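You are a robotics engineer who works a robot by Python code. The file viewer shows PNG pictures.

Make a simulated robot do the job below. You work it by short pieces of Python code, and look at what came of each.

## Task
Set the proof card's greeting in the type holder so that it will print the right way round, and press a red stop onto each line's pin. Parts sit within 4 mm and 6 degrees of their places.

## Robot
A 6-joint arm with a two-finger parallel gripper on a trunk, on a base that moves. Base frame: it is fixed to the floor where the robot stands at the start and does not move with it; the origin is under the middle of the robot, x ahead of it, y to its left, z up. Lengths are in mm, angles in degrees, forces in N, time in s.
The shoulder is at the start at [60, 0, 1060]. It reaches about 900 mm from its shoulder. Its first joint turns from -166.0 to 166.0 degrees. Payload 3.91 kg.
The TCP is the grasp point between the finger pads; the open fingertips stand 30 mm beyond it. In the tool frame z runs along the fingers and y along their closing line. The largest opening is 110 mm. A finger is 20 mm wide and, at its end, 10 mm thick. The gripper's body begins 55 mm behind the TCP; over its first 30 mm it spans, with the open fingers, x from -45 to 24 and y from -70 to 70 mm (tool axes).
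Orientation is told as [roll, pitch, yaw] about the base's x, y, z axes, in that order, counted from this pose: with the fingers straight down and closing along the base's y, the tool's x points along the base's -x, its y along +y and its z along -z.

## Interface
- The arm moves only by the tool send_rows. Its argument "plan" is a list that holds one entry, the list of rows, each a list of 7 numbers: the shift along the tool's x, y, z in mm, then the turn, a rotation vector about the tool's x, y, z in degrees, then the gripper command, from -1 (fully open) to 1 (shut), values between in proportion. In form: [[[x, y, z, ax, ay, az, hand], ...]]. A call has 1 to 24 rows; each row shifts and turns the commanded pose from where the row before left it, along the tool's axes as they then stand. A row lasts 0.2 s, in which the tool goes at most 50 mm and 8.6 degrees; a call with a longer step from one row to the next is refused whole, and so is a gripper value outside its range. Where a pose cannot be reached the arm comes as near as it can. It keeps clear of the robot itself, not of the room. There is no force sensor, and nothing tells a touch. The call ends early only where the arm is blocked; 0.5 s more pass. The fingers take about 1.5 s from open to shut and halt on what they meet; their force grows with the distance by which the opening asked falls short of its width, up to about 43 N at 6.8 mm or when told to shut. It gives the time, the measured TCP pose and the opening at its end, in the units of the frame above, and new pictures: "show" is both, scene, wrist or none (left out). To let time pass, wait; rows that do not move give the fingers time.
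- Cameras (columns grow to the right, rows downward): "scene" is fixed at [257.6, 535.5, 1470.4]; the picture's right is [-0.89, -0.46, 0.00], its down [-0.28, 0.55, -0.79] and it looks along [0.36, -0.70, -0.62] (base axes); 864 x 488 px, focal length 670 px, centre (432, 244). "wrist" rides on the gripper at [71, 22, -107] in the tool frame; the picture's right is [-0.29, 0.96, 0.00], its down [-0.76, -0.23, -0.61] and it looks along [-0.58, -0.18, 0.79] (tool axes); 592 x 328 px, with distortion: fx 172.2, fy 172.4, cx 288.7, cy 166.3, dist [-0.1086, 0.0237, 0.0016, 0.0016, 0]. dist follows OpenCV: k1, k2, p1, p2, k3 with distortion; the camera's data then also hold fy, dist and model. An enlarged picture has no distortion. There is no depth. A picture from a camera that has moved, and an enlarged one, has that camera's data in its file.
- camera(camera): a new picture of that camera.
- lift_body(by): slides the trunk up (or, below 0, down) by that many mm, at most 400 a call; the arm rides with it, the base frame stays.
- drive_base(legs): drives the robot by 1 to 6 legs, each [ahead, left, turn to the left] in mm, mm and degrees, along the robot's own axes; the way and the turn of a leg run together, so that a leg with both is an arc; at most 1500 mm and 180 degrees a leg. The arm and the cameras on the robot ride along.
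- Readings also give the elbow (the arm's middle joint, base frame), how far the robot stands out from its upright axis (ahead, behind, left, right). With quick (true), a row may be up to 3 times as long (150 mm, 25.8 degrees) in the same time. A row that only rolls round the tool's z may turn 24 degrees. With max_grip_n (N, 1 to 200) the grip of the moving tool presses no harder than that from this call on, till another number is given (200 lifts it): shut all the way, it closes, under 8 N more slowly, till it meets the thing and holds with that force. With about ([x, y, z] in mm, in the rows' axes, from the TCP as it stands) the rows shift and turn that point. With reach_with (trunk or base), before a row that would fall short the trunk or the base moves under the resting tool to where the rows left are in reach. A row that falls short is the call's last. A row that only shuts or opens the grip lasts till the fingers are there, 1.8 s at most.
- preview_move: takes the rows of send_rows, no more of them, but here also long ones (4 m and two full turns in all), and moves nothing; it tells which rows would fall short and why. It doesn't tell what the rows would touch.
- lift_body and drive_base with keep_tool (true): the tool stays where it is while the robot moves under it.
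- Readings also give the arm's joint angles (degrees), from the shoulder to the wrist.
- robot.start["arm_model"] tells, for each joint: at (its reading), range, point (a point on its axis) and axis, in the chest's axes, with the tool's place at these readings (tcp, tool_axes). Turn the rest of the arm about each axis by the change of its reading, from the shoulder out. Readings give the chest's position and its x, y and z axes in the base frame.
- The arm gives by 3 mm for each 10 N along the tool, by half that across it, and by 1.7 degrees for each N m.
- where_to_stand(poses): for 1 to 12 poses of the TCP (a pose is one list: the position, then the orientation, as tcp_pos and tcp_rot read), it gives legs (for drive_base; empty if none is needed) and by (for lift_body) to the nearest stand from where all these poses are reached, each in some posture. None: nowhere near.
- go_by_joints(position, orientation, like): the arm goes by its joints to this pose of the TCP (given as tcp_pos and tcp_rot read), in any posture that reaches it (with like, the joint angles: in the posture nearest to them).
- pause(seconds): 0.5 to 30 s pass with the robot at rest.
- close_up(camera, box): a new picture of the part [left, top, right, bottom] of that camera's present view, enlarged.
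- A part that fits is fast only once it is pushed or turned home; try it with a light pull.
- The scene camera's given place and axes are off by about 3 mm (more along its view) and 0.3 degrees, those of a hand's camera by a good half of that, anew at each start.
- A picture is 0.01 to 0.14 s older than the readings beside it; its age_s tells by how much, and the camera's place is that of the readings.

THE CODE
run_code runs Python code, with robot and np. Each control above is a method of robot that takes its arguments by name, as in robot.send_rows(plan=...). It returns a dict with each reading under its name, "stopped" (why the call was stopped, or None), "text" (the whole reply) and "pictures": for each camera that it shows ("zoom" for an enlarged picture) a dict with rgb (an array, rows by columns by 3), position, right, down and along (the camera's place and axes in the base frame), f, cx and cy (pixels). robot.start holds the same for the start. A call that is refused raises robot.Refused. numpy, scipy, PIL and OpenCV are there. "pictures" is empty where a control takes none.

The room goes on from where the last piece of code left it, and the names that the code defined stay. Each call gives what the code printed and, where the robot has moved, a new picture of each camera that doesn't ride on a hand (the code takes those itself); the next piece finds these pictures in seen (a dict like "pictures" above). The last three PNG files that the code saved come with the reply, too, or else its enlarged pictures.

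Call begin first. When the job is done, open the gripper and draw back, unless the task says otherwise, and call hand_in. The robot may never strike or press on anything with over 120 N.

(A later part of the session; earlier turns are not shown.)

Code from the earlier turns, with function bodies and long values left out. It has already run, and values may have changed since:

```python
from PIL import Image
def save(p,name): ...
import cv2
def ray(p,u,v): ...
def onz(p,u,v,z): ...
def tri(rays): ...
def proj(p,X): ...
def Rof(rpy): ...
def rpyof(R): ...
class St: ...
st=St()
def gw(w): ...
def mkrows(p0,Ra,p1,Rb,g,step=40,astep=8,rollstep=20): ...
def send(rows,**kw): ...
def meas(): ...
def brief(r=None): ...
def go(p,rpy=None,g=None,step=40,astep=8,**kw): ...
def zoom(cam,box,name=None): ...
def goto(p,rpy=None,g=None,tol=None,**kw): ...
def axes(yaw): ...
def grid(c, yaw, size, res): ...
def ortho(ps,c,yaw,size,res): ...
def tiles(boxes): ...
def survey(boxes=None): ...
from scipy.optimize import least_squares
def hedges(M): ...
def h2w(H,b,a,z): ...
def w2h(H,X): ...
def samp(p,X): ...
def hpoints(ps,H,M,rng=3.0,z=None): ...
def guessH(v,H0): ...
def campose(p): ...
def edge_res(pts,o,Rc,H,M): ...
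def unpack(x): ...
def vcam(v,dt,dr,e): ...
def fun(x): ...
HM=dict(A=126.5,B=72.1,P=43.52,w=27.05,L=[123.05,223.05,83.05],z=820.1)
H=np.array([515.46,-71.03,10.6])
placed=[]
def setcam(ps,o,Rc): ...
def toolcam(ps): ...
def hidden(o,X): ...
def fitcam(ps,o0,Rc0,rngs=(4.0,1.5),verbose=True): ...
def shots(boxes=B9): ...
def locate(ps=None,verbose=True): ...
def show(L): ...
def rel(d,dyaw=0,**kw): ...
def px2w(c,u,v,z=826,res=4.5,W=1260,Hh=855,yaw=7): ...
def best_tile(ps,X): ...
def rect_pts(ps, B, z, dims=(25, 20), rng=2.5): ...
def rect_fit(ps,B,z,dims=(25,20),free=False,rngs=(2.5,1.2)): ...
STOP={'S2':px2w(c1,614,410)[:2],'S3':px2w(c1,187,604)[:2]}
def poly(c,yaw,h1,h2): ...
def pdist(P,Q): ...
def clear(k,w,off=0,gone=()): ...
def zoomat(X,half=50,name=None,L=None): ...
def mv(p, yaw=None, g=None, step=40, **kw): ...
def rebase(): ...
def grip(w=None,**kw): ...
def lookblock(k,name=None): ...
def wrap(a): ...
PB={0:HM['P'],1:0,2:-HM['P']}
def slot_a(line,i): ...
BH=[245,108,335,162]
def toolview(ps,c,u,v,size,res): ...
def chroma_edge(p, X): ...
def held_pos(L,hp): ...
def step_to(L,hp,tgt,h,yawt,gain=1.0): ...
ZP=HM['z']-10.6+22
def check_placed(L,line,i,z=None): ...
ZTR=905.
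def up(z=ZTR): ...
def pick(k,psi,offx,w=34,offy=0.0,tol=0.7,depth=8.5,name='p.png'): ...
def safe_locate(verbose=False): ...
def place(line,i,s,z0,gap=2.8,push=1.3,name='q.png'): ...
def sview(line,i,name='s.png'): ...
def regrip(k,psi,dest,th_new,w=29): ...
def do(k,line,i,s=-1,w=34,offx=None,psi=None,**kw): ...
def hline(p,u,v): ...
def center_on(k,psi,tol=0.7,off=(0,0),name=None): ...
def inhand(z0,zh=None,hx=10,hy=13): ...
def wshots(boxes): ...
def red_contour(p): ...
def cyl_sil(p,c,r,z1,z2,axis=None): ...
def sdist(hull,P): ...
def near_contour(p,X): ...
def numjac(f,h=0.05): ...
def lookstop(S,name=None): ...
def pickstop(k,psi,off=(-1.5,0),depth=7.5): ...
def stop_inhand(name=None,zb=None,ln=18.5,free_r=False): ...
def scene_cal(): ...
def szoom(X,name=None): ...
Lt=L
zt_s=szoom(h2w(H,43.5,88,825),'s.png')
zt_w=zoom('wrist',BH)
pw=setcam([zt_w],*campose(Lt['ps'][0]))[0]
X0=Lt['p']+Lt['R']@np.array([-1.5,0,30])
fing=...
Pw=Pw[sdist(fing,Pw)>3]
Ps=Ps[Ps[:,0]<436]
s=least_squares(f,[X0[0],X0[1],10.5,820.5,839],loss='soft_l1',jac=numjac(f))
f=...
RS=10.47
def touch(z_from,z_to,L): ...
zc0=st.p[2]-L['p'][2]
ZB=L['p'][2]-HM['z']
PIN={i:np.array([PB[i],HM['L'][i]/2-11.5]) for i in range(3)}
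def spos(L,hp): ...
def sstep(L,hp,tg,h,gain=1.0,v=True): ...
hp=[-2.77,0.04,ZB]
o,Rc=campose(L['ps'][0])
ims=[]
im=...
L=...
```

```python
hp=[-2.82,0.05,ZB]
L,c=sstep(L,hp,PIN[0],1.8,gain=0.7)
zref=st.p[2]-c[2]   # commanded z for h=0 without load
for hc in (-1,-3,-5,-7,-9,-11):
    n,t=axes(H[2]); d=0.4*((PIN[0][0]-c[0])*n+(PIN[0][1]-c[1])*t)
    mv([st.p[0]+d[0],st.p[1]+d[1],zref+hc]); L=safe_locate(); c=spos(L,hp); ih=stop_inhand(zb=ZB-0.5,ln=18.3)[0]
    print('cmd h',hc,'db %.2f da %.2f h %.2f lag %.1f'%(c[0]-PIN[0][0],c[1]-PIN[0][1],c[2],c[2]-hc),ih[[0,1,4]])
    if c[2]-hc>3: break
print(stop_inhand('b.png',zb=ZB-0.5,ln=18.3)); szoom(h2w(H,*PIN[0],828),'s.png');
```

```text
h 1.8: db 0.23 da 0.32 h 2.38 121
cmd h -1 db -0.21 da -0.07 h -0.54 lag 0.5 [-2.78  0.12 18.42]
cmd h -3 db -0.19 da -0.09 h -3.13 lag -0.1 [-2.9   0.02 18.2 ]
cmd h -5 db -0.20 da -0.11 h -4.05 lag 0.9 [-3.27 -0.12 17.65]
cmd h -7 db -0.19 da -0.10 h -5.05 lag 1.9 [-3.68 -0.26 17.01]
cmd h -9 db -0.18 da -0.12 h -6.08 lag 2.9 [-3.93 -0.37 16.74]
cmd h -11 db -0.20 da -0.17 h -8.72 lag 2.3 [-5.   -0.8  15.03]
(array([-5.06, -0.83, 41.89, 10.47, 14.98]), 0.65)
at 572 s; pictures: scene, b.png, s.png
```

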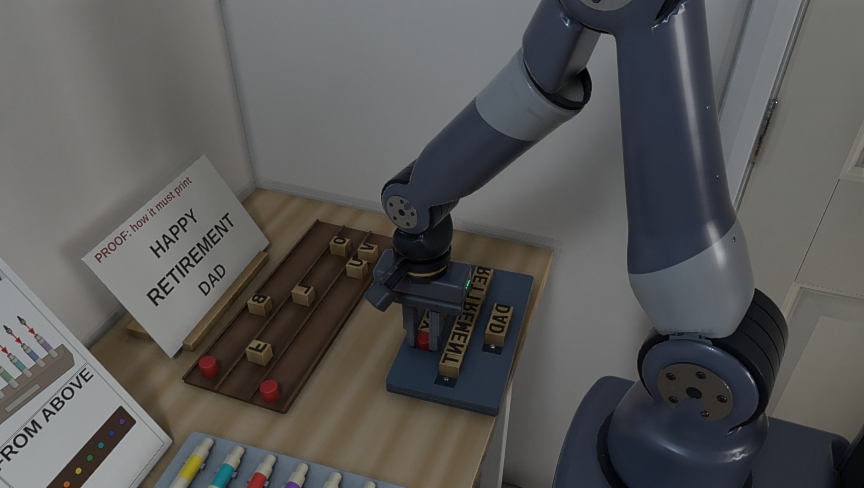

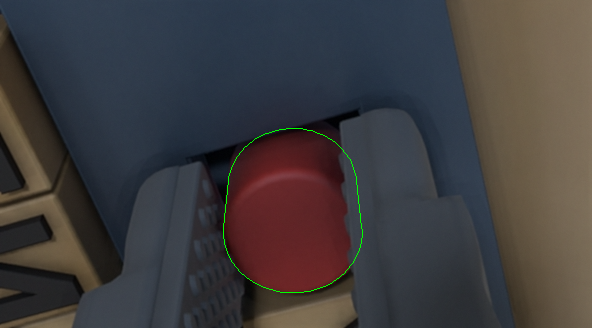

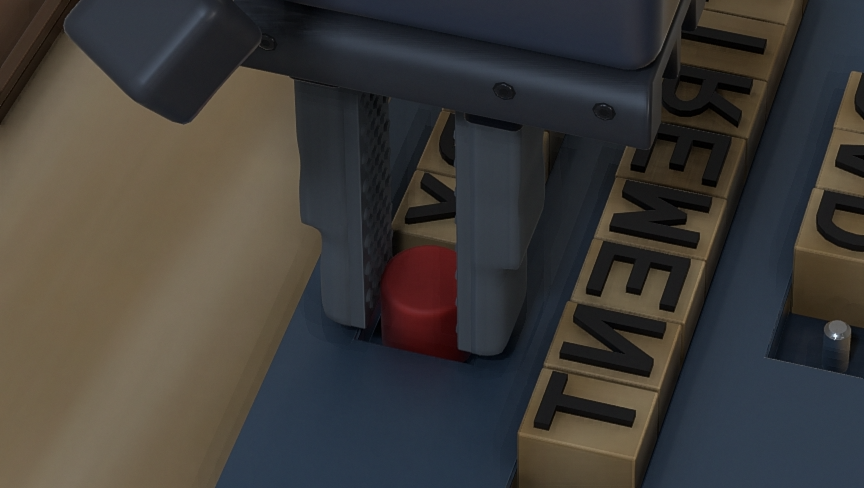

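```python
def press(hcs,zref,hp,pin,maxlag=6.5):
    for hc in hcs:
        mv([st.p[0],st.p[1],zref+hc]); L=safe_locate(); c=spos(L,hp)
        print('cmd h',hc,'db %.2f da %.2f h %.2f lag %.1f'%(c[0]-pin[0],c[1]-pin[1],c[2],c[2]-hc),'read',meas()[0][2],st.last['gripper_width'])
        if c[2]-hc>maxlag: break
    return L,c
L,c=press((-12.5,-14,-15.5,-17,-18.5),zref,hp,PIN[0])
zoom('wrist',BH,'b.png'); szoom(h2w(H,*PIN[0],828),'s.png');
```

```text
cmd h -12.5 db -0.19 da -0.19 h -9.53 lag 3.0 read 851.9 19.5
cmd h -14 db -0.20 da -0.19 h -9.61 lag 4.4 read 851.9 19.5
cmd h -15.5 db -0.20 da -0.20 h -9.74 lag 5.8 read 851.9 19.5
cmd h -17 db -0.19 da -0.19 h -9.73 lag 7.3 read 851.9 19.5
at 574 s; pictures: scene, b.png, s.png
```

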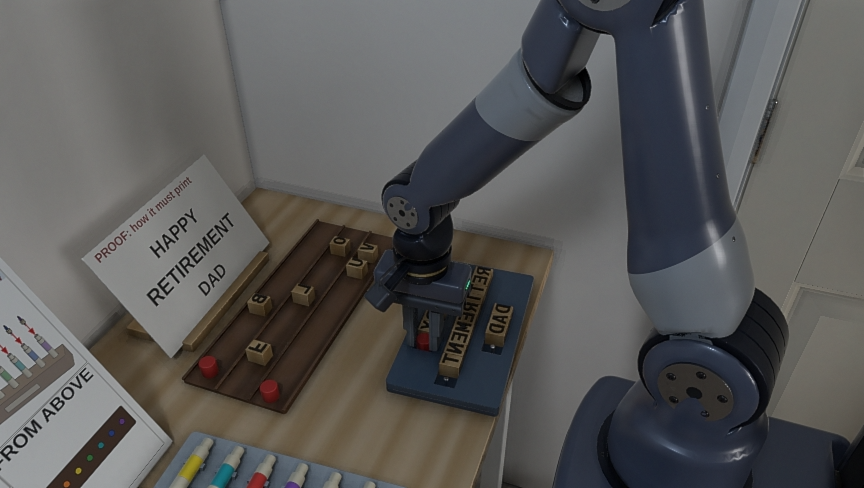

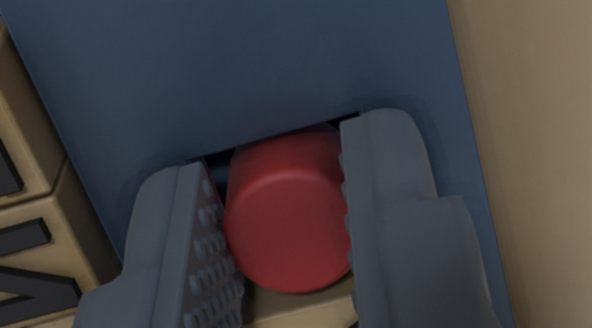

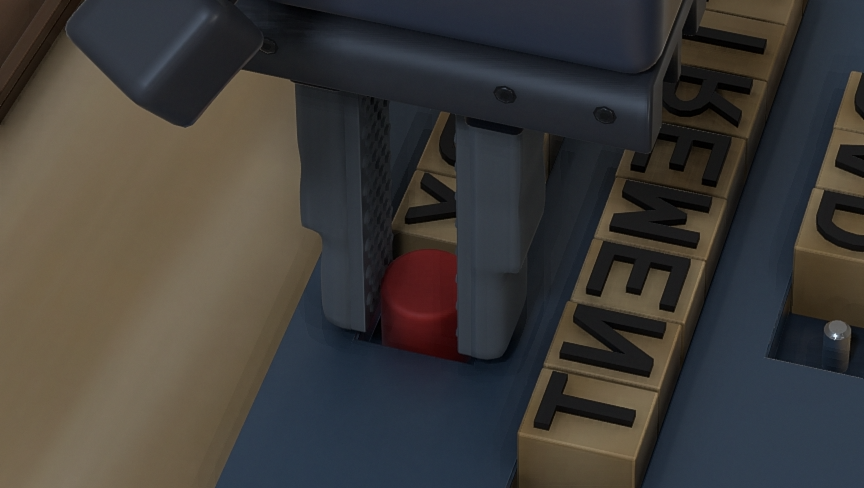

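```python
L,c=press((-19.5,-22),zref,hp,PIN[0],maxlag=13)
print('pull'); L,c=press((-14,-10,-8.7,-8.0),zref,hp,PIN[0],maxlag=13)
print('press'); L,c=press((-13,-17),zref,hp,PIN[0],maxlag=13)
zoom('wrist',BH,'b.png')
mv([st.p[0],st.p[1],zref-10.5]); grip(30); mv(st.p+[0,0,32],step=11); placed.append(tuple(PIN[0])); L=safe_locate(); show(L)
def top_fit(i,L):
    X=h2w(H,*PIN[i],825); zs=szoom(X,'s.png'); zw=setcam([zoomat(X,45)],*campose(L['ps'][0]))[0]; out=[]
    for p in (zw,zs):
        P=near_contour(p,h2w(H,*PIN[i],829)); ct=proj(p,h2w(H,*PIN[i],829)); dv=proj(p,h2w(H,*PIN[i],839))-ct; dv/=np.linalg.norm(dv)
        u=(P-ct)/np.linalg.norm(P-ct,axis=1)[:,None]; P=P[u@dv>0.7]
        def f(x): return sdist(cyl_sil(p,X[:2],RS if p is zw else 10.32,x[0]-8,x[0]),P)+0.5
        s=least_squares(f,[829.],loss='soft_l1',jac=numjac(f)); out.append((round(s.x[0]-HM['z'],2),round(float(np.median(np.abs(f(s.x)))),2)))
    print('top over holder (wrist, scene); on the flat it read 18.6, 19.3:',out)
top_fit(0,L)
```

```text
cmd h -19.5 db -0.16 da -0.48 h -10.01 lag 9.5 read 851.6 19.5
cmd h -22 db -0.16 da -0.54 h -10.27 lag 11.7 read 850.9 19.6
pull
cmd h -14 db -0.16 da -0.52 h -10.47 lag 3.5 read 851.0 19.6
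cmd h -10 db -0.16 da -0.51 h -10.42 lag -0.4 read 851.0 19.6
cmd h -8.7 db -0.16 da -0.50 h -10.43 lag -1.7 read 851.0 19.6
cmd h -8.0 db -0.17 da -0.49 h -10.37 lag -2.4 read 851.0 19.6
press
cmd h -13 db -0.16 da -0.47 h -10.37 lag 2.6 read 851.0 19.6
cmd h -17 db -0.15 da -0.48 h -10.49 lag 6.5 read 850.9 19.6
   tool b 44.70 a 53.56 z 882.92 rpy [ -0.27  -0.05 -79.84]
top over holder (wrist, scene); on the flat it read 18.6, 19.3: [(np.float64(9.51), 0.25), (np.float64(10.02), 0.26)]
at 580 s; pictures: scene, b.png, s.png
```

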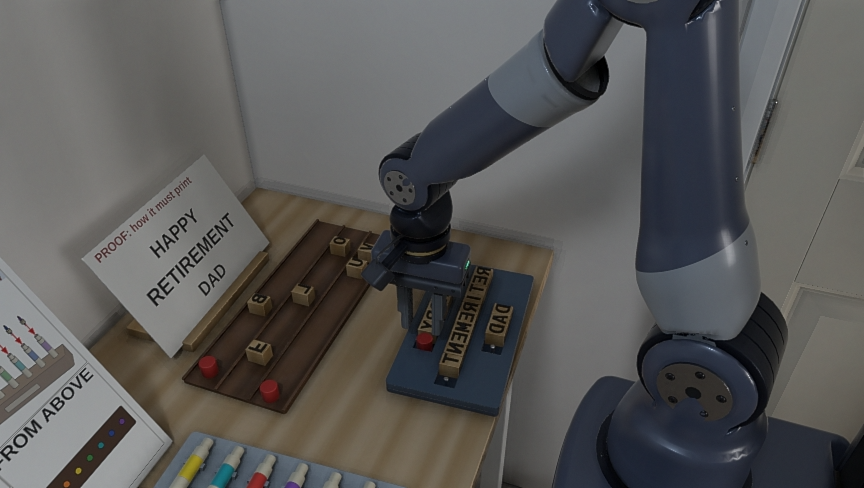

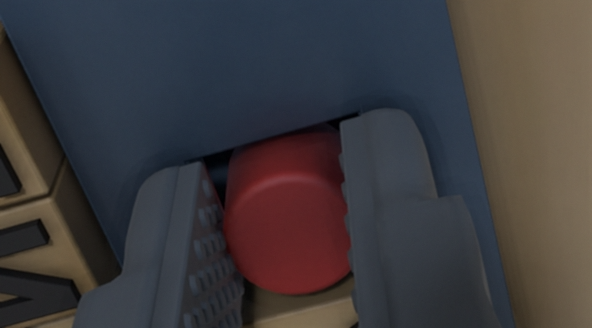

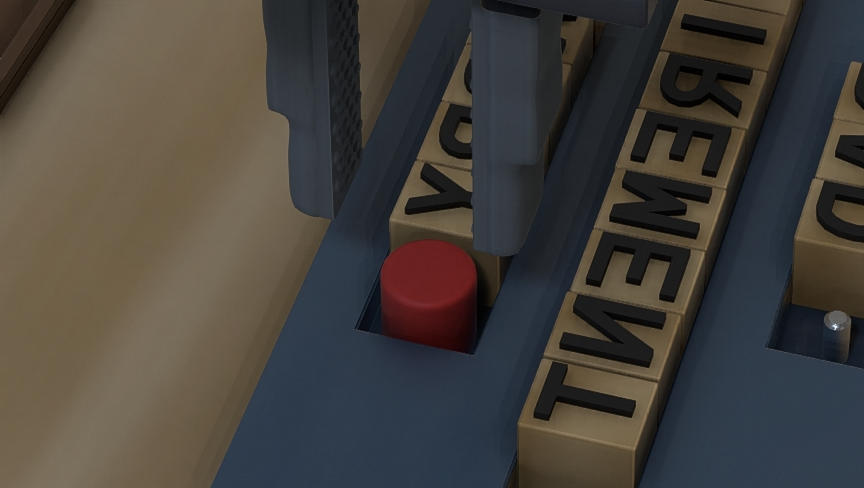

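```python
ZS=828.
def lookstop(S,name=None):
    ps,pt,Rt=wshots([[240,100,340,156]]); p=ps[1]; P=near_contour(p,[S[0],S[1],820])
    def f(x): return sdist(cyl_sil(p,x,RS+0.1,808.5,826.8),P)+0.5
    s=least_squares(f,np.array(S,float),loss='soft_l1',jac=numjac(f)); s=least_squares(f,s.x,loss='cauchy',jac=numjac(f))
    if name:
        im=p['rgb'].copy(); cv2.polylines(im,[cyl_sil(p,s.x,RS+0.1,808.5,826.8).astype(np.int32)],True,(0,255,0),1); Image.fromarray(im).save(name)
    return s.x,float((np.abs(f(s.x))<2.5).mean()),pt,Rt
def fetch_stop(k,i):
    zb=pickstop(k,7,off=(-2.0,0))-4; print('zb guess',zb)
    mv(h2w(H,43.5,93,ZTR),H[2]-90); mv(h2w(H,43.5,93,HM['z']+zb+7),step=15); L=safe_locate(True); show(L)
    L,_=touch(HM['z']+zb+3,HM['z']+zb-6,L); ZB=L['p'][2]-HM['z']; print('ZB',ZB)
    mv(st.p+[0,0,12]); L=safe_locate(); ih=stop_inhand(zb=ZB-0.5,ln=18.3); print(ih); hp=[ih[0][0],ih[0][1],ZB]
    L,c=sstep(L,hp,(43.5,93),25)
    L,c=sstep(L,hp,PIN[i]+[0,1.0],25); L,c=sstep(L,hp,PIN[i]+[0,1.0],20)
    for h in (15.5,11,7,4): L,c=sstep(L,hp,PIN[i]+[0,0.6 if h>8 else 0],h)
    print(stop_inhand('b.png',zb=ZB-0.5,ln=18.3)); szoom(h2w(H,*PIN[i],828),'s.png')
    return L,hp
L,hp=fetch_stop('S3',1)
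```

```text
stop in tool [ 1.86 -1.41 37.24] q 0.80
   stop in tool [-1.92  0.92 37.72] q 0.85
   stop in tool [-2.38 -0.32 37.39] q 0.83
   z 851.5 851.1 width 19.7
   width 19.7
zb guess 43.299999999999955
   fit n 84 inl 1.00 corr [-1.16  0.24  1.06 -0.03  0.06  0.16] edges [4, 5, 6, 12, 13, 14]
   tool b 46.18 a 94.90 z 871.84 rpy [ -0.04   0.04 -79.5 ]
   cmd 866.4 vision 866.81
   cmd 865.1 vision 865.32
   cmd 863.8 vision 864.35
   cmd 862.5 vision 863.21
   cmd 861.2 vision 863.22
ZB 43.115949720352205
(array([-2.82,  0.39, 42.61, 10.47, 18.86]), 0.6989247311827957)
   h 25.0: db 0.67 da -0.40 h 25.23 98
   h 25.0: db 0.42 da -1.12 h 24.31 128
   h 20.0: db 0.71 da 0.09 h 21.11 116
   h 15.5: db -0.39 da 0.62 h 15.12 105
   h 11.0: db 0.43 da -0.00 h 10.66 96
   h 7.0: db 0.42 da 0.86 h 7.65 93
   h 4.0: db -0.10 da -0.93 h 3.73 92
(array([-2.83,  0.28, 42.62, 10.47, 18.24]), 0.8875)
at 603 s; pictures: scene, p.png, b.png, s.png
```

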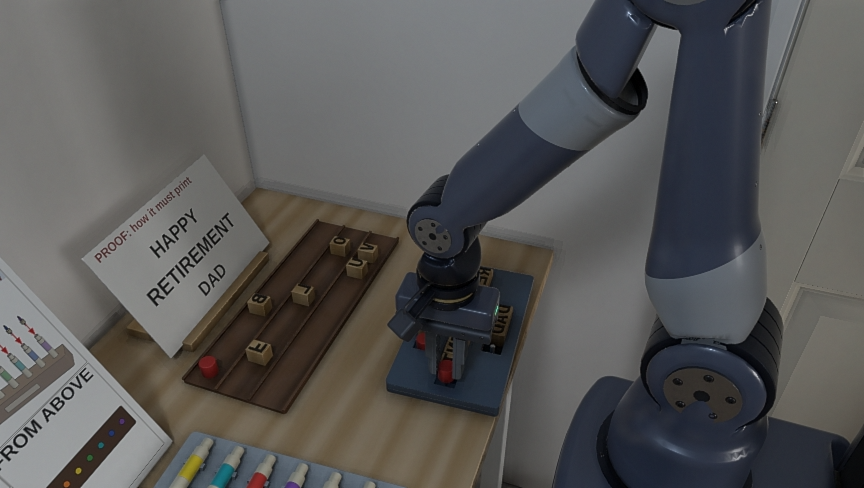

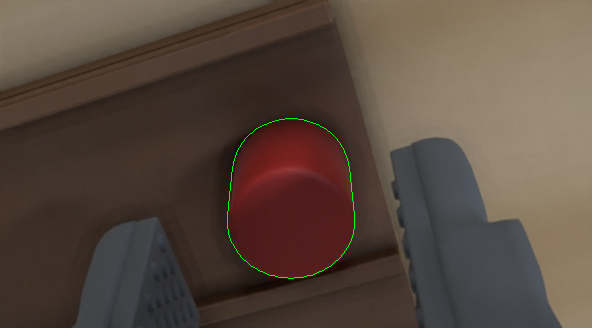

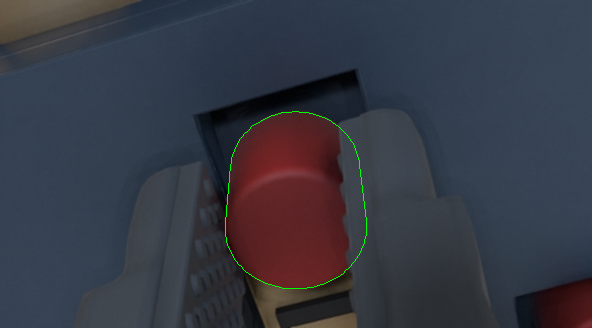

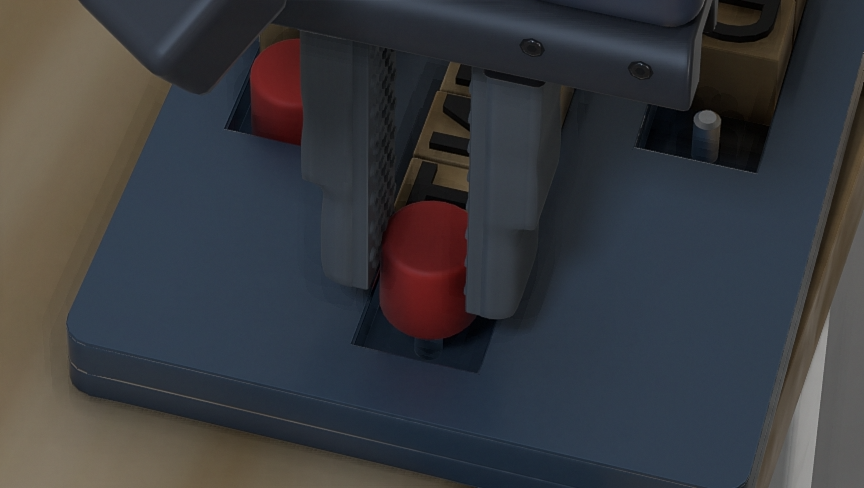

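```python
def push_on(L,hp,i):
    pin=PIN[i]
    for tr in range(6):
        L,c=sstep(L,hp,pin+[-0.15,-0.1],1.9,gain=0.7)
        if np.abs(c[:2]-pin-[-0.15,-0.1]).max()<0.5: break
        L,c=sstep(L,hp,pin,4.5,gain=0.6)
    zref=st.p[2]-c[2]; n,t=axes(H[2])
    for hc in (-1,-3,-5,-7,-9,-11):
        d=0.4*((pin[0]-0.15-c[0])*n+(pin[1]-0.1-c[1])*t)
        mv([st.p[0]+d[0],st.p[1]+d[1],zref+hc]); L=safe_locate(); c=spos(L,hp)
        print('cmd h',hc,'db %.2f da %.2f h %.2f lag %.1f'%(c[0]-pin[0],c[1]-pin[1],c[2],c[2]-hc))
        if c[2]-hc>4.5 or (c[2]>-1 and c[2]-hc>2.5): raise RuntimeError('not going on')
    L,c=press((-12.5,-14,-15.5,-17,-18.5),zref,hp,pin,maxlag=7.5)
    return L,c,zref
hp[1]=0.25
L,c,zref=push_on(L,hp,1)
zoom('wrist',BH,'b.png'); szoom(h2w(H,*PIN[1],828),'s.png');
```

```text
h 1.9: db -0.34 da -0.55 h 1.76 88
   h 4.5: db -0.12 da -0.26 h 4.75 90
   h 1.9: db -0.90 da 0.79 h 2.27 86
   h 4.5: db 0.57 da 0.34 h 4.09 88
   h 1.9: db -0.32 da 0.48 h 2.00 85
cmd h -1 db -0.31 da -0.37 h -0.43 lag 0.6
cmd h -3 db -0.32 da -0.40 h -1.77 lag 1.2
cmd h -5 db -0.33 da -0.42 h -3.89 lag 1.1
cmd h -7 db -0.29 da -0.46 h -4.96 lag 2.0
cmd h -9 db -0.22 da -0.45 h -6.10 lag 2.9
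cmd h -11 db -0.25 da -0.44 h -8.54 lag 2.5
cmd h -12.5 db -0.17 da -0.43 h -9.70 lag 2.8 read 851.9 19.1
cmd h -14 db -0.16 da -0.44 h -9.74 lag 4.3 read 851.8 19.1
cmd h -15.5 db -0.09 da -0.41 h -9.81 lag 5.7 read 851.7 19.0
cmd h -17 db 0.35 da -0.43 h -9.83 lag 7.2 read 851.7 19.1
cmd h -18.5 db 0.32 da -0.44 h -9.85 lag 8.7 read 851.6 19.0
at 610 s; pictures: scene, b.png, s.png
```

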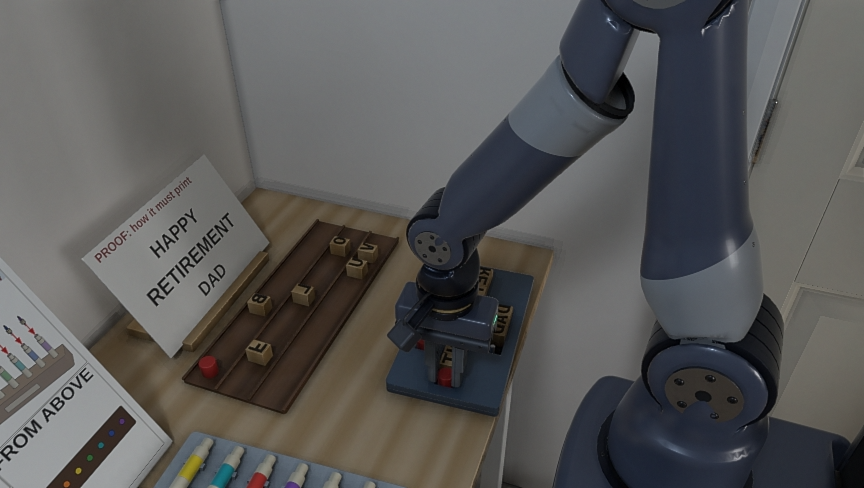

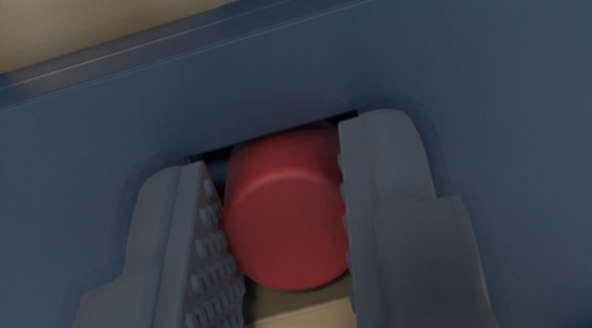

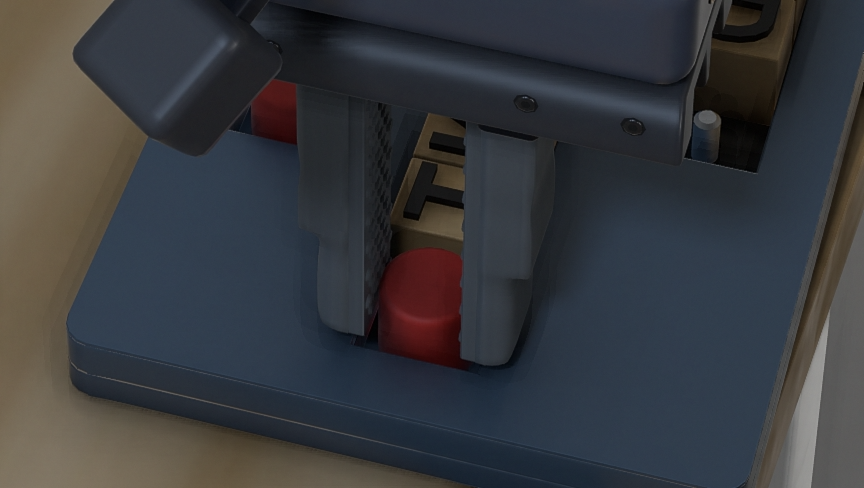

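```python
def finish_stop(i,zref,hp):
    print('pull'); L,c=press((-13,-9.5,-8.0),zref,hp,PIN[i],maxlag=13)
    print('press'); L,c=press((-12.5,-16),zref,hp,PIN[i],maxlag=13)
    mv([st.p[0],st.p[1],zref-10.3]); grip(30); mv(st.p+[0,0,32],step=11); placed.append(tuple(PIN[i])); L=safe_locate(); show(L); top_fit(i,L)
finish_stop(1,zref,hp)
STOP['S1']=np.array([778.0,146.5])
L,hp=fetch_stop('S1',2)
```

```text
pull
cmd h -13 db 0.34 da -0.45 h -9.88 lag 3.1 read 851.6 19.0
cmd h -9.5 db 0.04 da -0.44 h -9.87 lag -0.4 read 851.7 19.1
cmd h -8.0 db 0.09 da -0.42 h -9.80 lag -1.8 read 851.8 19.4
press
cmd h -12.5 db 0.11 da -0.42 h -9.55 lag 3.0 read 852.0 19.4
cmd h -16 db 0.25 da -0.41 h -9.90 lag 6.1 read 851.6 19.6
   tool b -0.84 a 102.69 z 885.26 rpy [  0.05  -0.16 -79.86]
top over holder (wrist, scene); on the flat it read 18.6, 19.3: [(np.float64(10.03), 0.29), (np.float64(9.9), 0.17)]
   stop in tool [ 0.87 -0.83 38.26] q 0.99
   stop in tool [-1.61  0.13 38.13] q 1.00
   z 850.1 850.0 width 19.6
   width 19.6
zb guess 42.049999999999955
   fit n 66 inl 1.00 corr [-0.77 -0.05 -0.99  0.01 -0.01  0.18] edges [12, 13, 14]
   tool b 46.25 a 94.48 z 872.26 rpy [ -0.06  -0.08 -79.76]
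   cmd 865.1 vision 864.32
   cmd 863.9 vision 863.14
   cmd 862.6 vision 863.15
   cmd 861.3 vision 863.20
ZB 43.09545704007212
(array([-2.6 ,  0.03, 42.59, 10.47, 18.88]), 0.6428571428571429)
   h 25.0: db 0.36 da 0.54 h 24.15 78
   h 25.0: db 1.53 da 0.13 h 24.53 124
   h 20.0: db -0.41 da -0.00 h 21.11 116
   h 15.5: db 0.36 da 0.38 h 15.06 110
   h 11.0: db -0.39 da -0.58 h 10.61 104
   h 7.0: db 0.08 da 0.05 h 7.42 100
   h 4.0: db 0.21 da 0.35 h 4.43 98
(array([-2.61, -0.05, 42.59, 10.47, 18.49]), 0.7804878048780488)
at 637 s; pictures: scene, p.png, b.png, s.png
```

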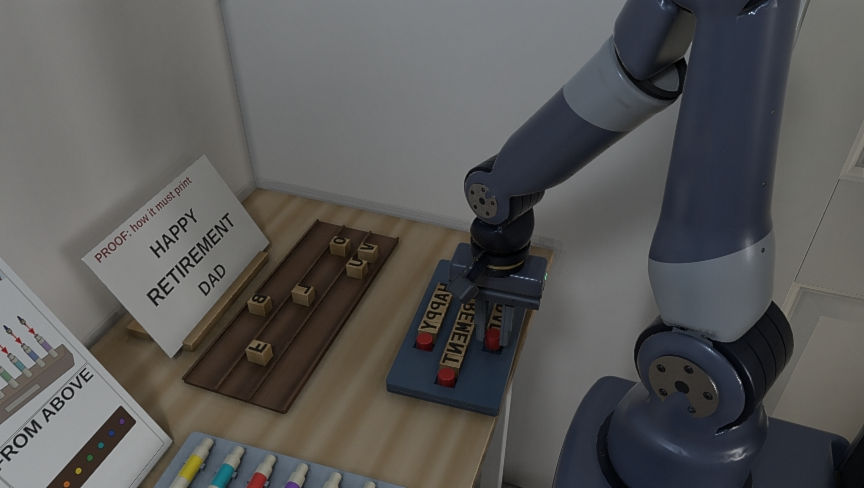

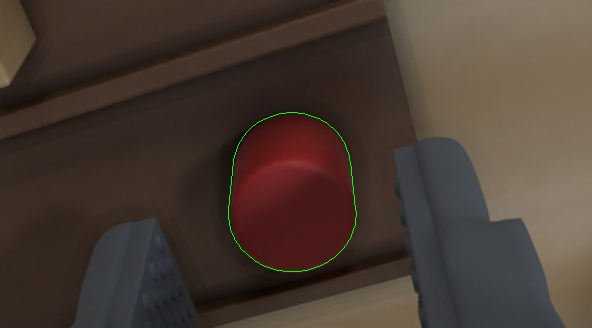

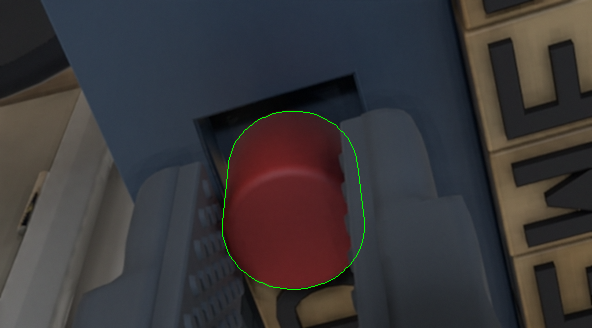

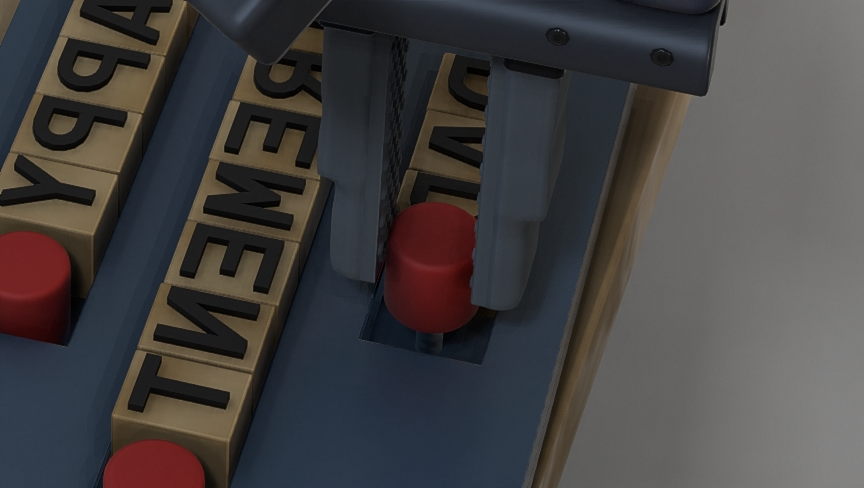

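```python
L,c,zref=push_on(L,hp,2)
zoom('wrist',BH,'b.png')
assert c[2]<-9.2
finish_stop(2,zref,hp)
```

```text
h 1.9: db -0.30 da 0.41 h 1.60 95
cmd h -1 db 0.10 da -0.44 h -0.87 lag 0.1
cmd h -3 db 0.01 da -0.45 h -1.47 lag 1.5
cmd h -5 db 0.05 da -0.47 h -3.54 lag 1.5
cmd h -7 db 0.03 da -0.45 h -4.77 lag 2.2
cmd h -9 db 0.11 da -0.45 h -5.61 lag 3.4
cmd h -11 db 0.05 da -0.47 h -8.38 lag 2.6
cmd h -12.5 db 0.02 da -0.48 h -9.54 lag 3.0 read 853.0 19.6
cmd h -14 db 0.04 da -0.48 h -10.14 lag 3.9 read 852.4 19.6
cmd h -15.5 db 0.04 da -0.48 h -10.15 lag 5.4 read 852.4 19.6
cmd h -17 db 0.11 da -0.50 h -9.93 lag 7.1 read 852.3 19.6
cmd h -18.5 db 0.11 da -0.52 h -9.95 lag 8.6 read 852.3 19.6
pull
cmd h -13 db 0.04 da -0.53 h -10.05 lag 2.9 read 852.3 19.6
cmd h -9.5 db 0.02 da -0.52 h -10.04 lag -0.5 read 852.4 19.6
cmd h -8.0 db 0.01 da -0.51 h -9.64 lag -1.6 read 852.7 19.6
press
cmd h -12.5 db 0.08 da -0.54 h -9.58 lag 2.9 read 852.8 19.6
cmd h -16 db 0.09 da -0.56 h -10.03 lag 6.0 read 852.3 19.6
   tool b -43.80 a 32.55 z 885.28 rpy [  0.18  -0.12 -79.71]
top over holder (wrist, scene); on the flat it read 18.6, 19.3: [(np.float64(9.61), 0.41), (np.float64(9.87), 0.37)]
at 646 s; pictures: scene, b.png, s.png
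```

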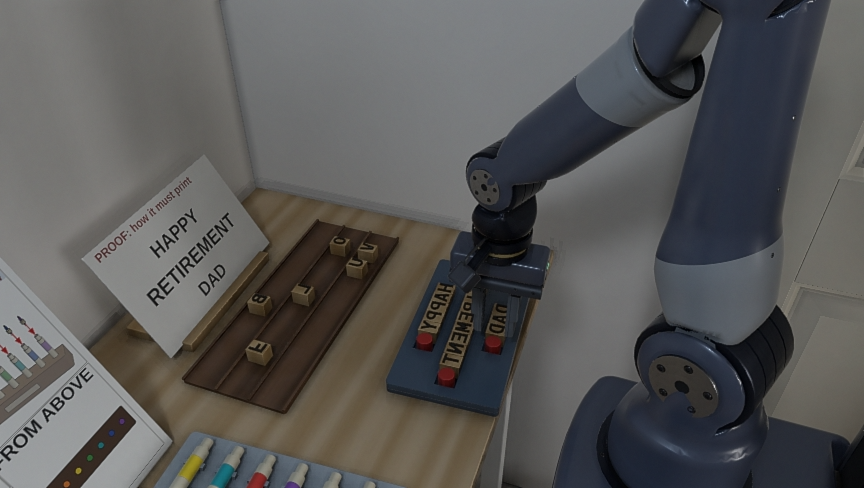

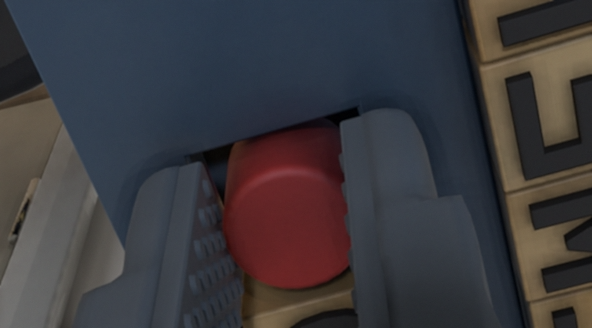

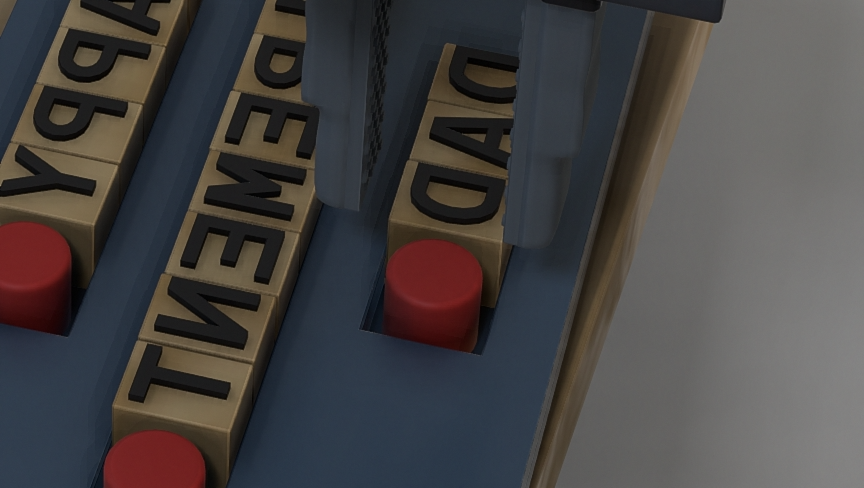

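```python
up(930); mv(h2w(H,45,-5,950),H[2],g=-1); ps=shots([[u,v,u+110,v+61] for v in (0,45,90) for u in (150,240,330)])
L=locate(ps); show(L)
im=ortho(L['ps'],h2w(H,0,0,ZP),H[2],(270,160),4)
Image.fromarray(np.vstack([im,im[:,::-1]])).save('a.png')
for line,nn in enumerate((5,10,3)):
    for i in range(nn): check_placed(L,line,i)
mv([470,-20,1060],7); brief()
zoom('scene',[370,250,550,420],'b.png'); zoom('scene',[70,140,420,430],'c.png');
```

```text
fit n 191 inl 1.00 corr [-0.51  0.02 -1.19  0.   -0.    0.16] edges [12, 13, 14, 15]
   tool b 47.64 a -3.25 z 950.88 rpy [ 0.22 -0.18 10.28]
   placed: db -0.27 da 0.20 dyaw 0.21 [25.64 19.5 ] [7, 7, 7, 7]
   placed: db 0.07 da -0.09 dyaw 0.12 [25.66 24.5 ] [7, 7, 7, 7]
   placed: db -0.05 da -0.08 dyaw 0.31 [25.68 19.28] [7, 7, 7, 7]
   placed: db -0.10 da -0.22 dyaw 0.40 [25.65 19.27] [7, 7, 7, 7]
   placed: db -0.06 da -0.15 dyaw -0.27 [25.7  19.62] [7, 7, 7, 7]
   placed: db -0.41 da 1.27 dyaw 0.14 [26.58 21.24] [7, 6, 6, 7]
   placed: db -0.27 da 0.42 dyaw 0.19 [26.61 19.12] [7, 5, 7, 7]
   placed: db -0.26 da 0.15 dyaw 0.48 [26.71 19.06] [7, 6, 7, 7]
   placed: db 0.01 da 0.97 dyaw 0.01 [25.81 21.29] [7, 5, 7, 7]
   placed: db -0.05 da -0.44 dyaw 0.10 [25.75 19.21] [7, 7, 7, 7]
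   placed: db 0.18 da -0.58 dyaw 0.22 [25.75 19.26] [7, 7, 7, 7]
   placed: db -0.38 da -0.78 dyaw 0.36 [26.1  19.19] [7, 6, 7, 7]
   placed: db -0.43 da -1.04 dyaw 0.38 [26.17 19.18] [7, 7, 7, 7]
   placed: db 0.18 da -1.24 dyaw 0.22 [25.73 19.31] [7, 7, 7, 7]
   placed: db 0.12 da -1.09 dyaw -0.01 [25.71 19.59] [7, 7, 7, 7]
   placed: db 0.46 da 0.12 dyaw 0.10 [25.96 19.67] [7, 7, 7, 7]
   placed: db 0.18 da 0.13 dyaw 0.11 [25.83 19.18] [7, 7, 7, 7]
   placed: db 0.54 da 0.14 dyaw 0.19 [25.93 19.61] [7, 7, 7, 7]
t 651.1 pos [473.6, -18.1, 1061.7] rot [0.0, -0.3, 6.6] w 110.1 q [16.8, -5.9, 0.0, 107.2, 0.1, 78.4, -16.6]
at 651 s; pictures: scene, a.png, b.png, c.png
```

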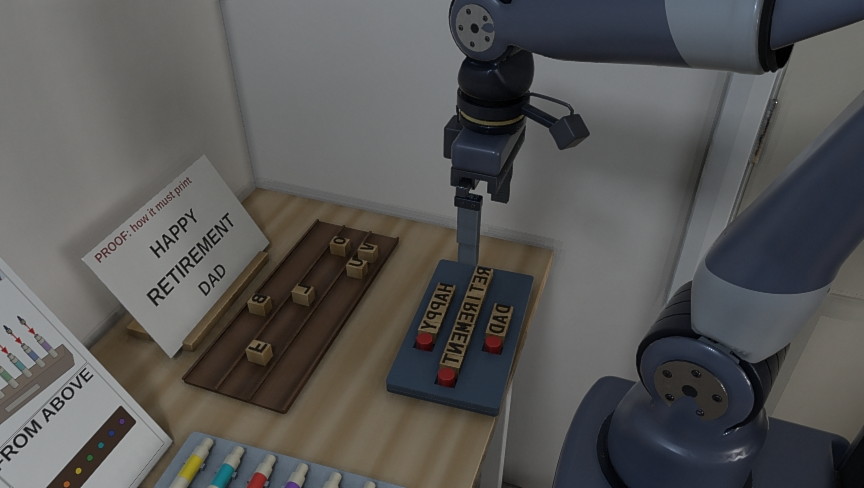

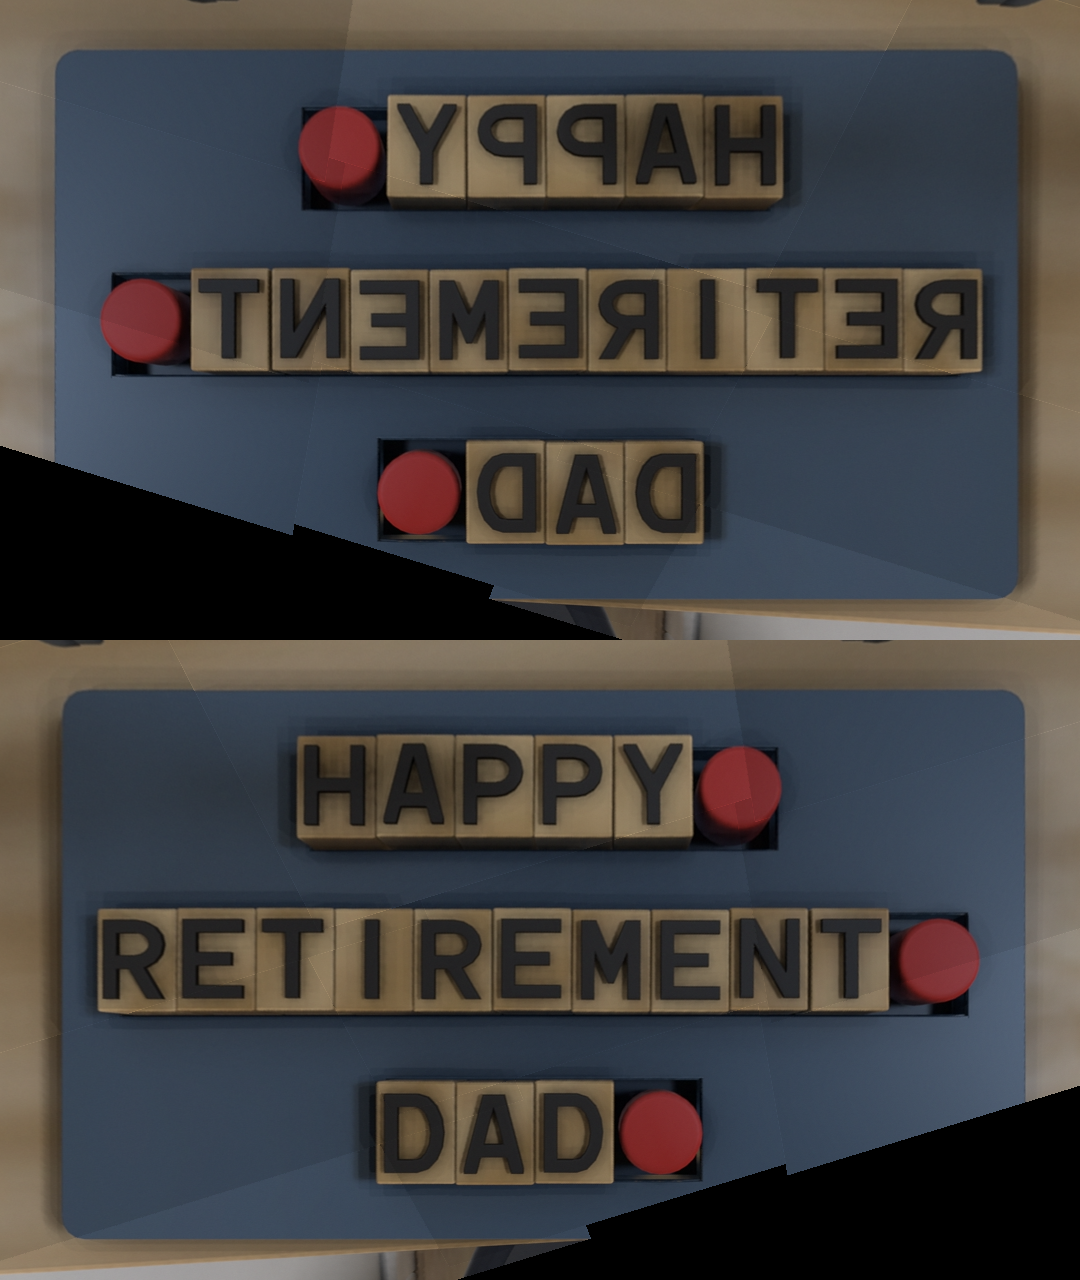

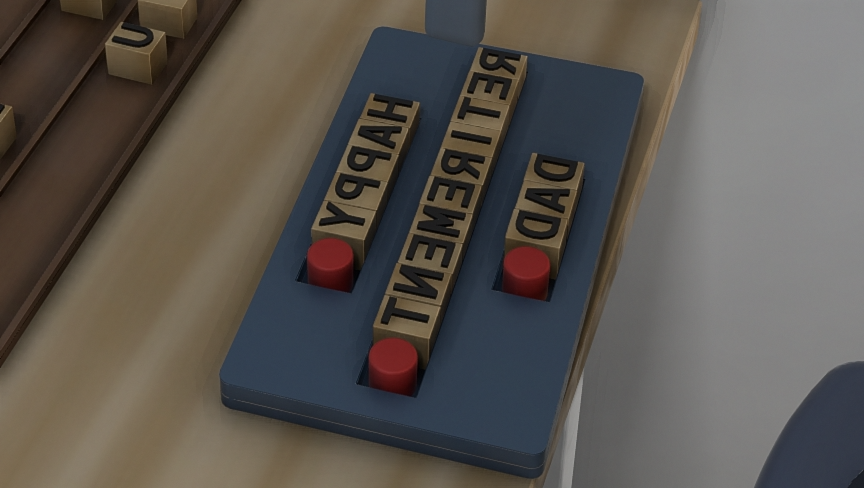

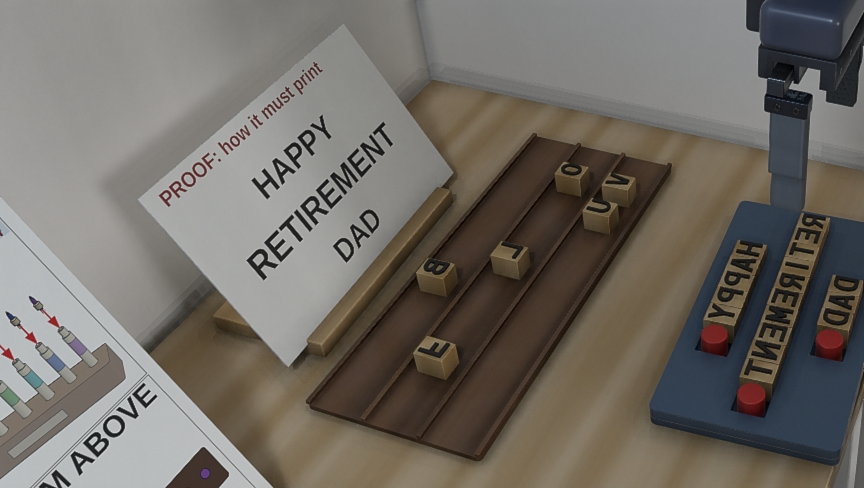

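Request:
hand_in()

```text
Handed in.
```

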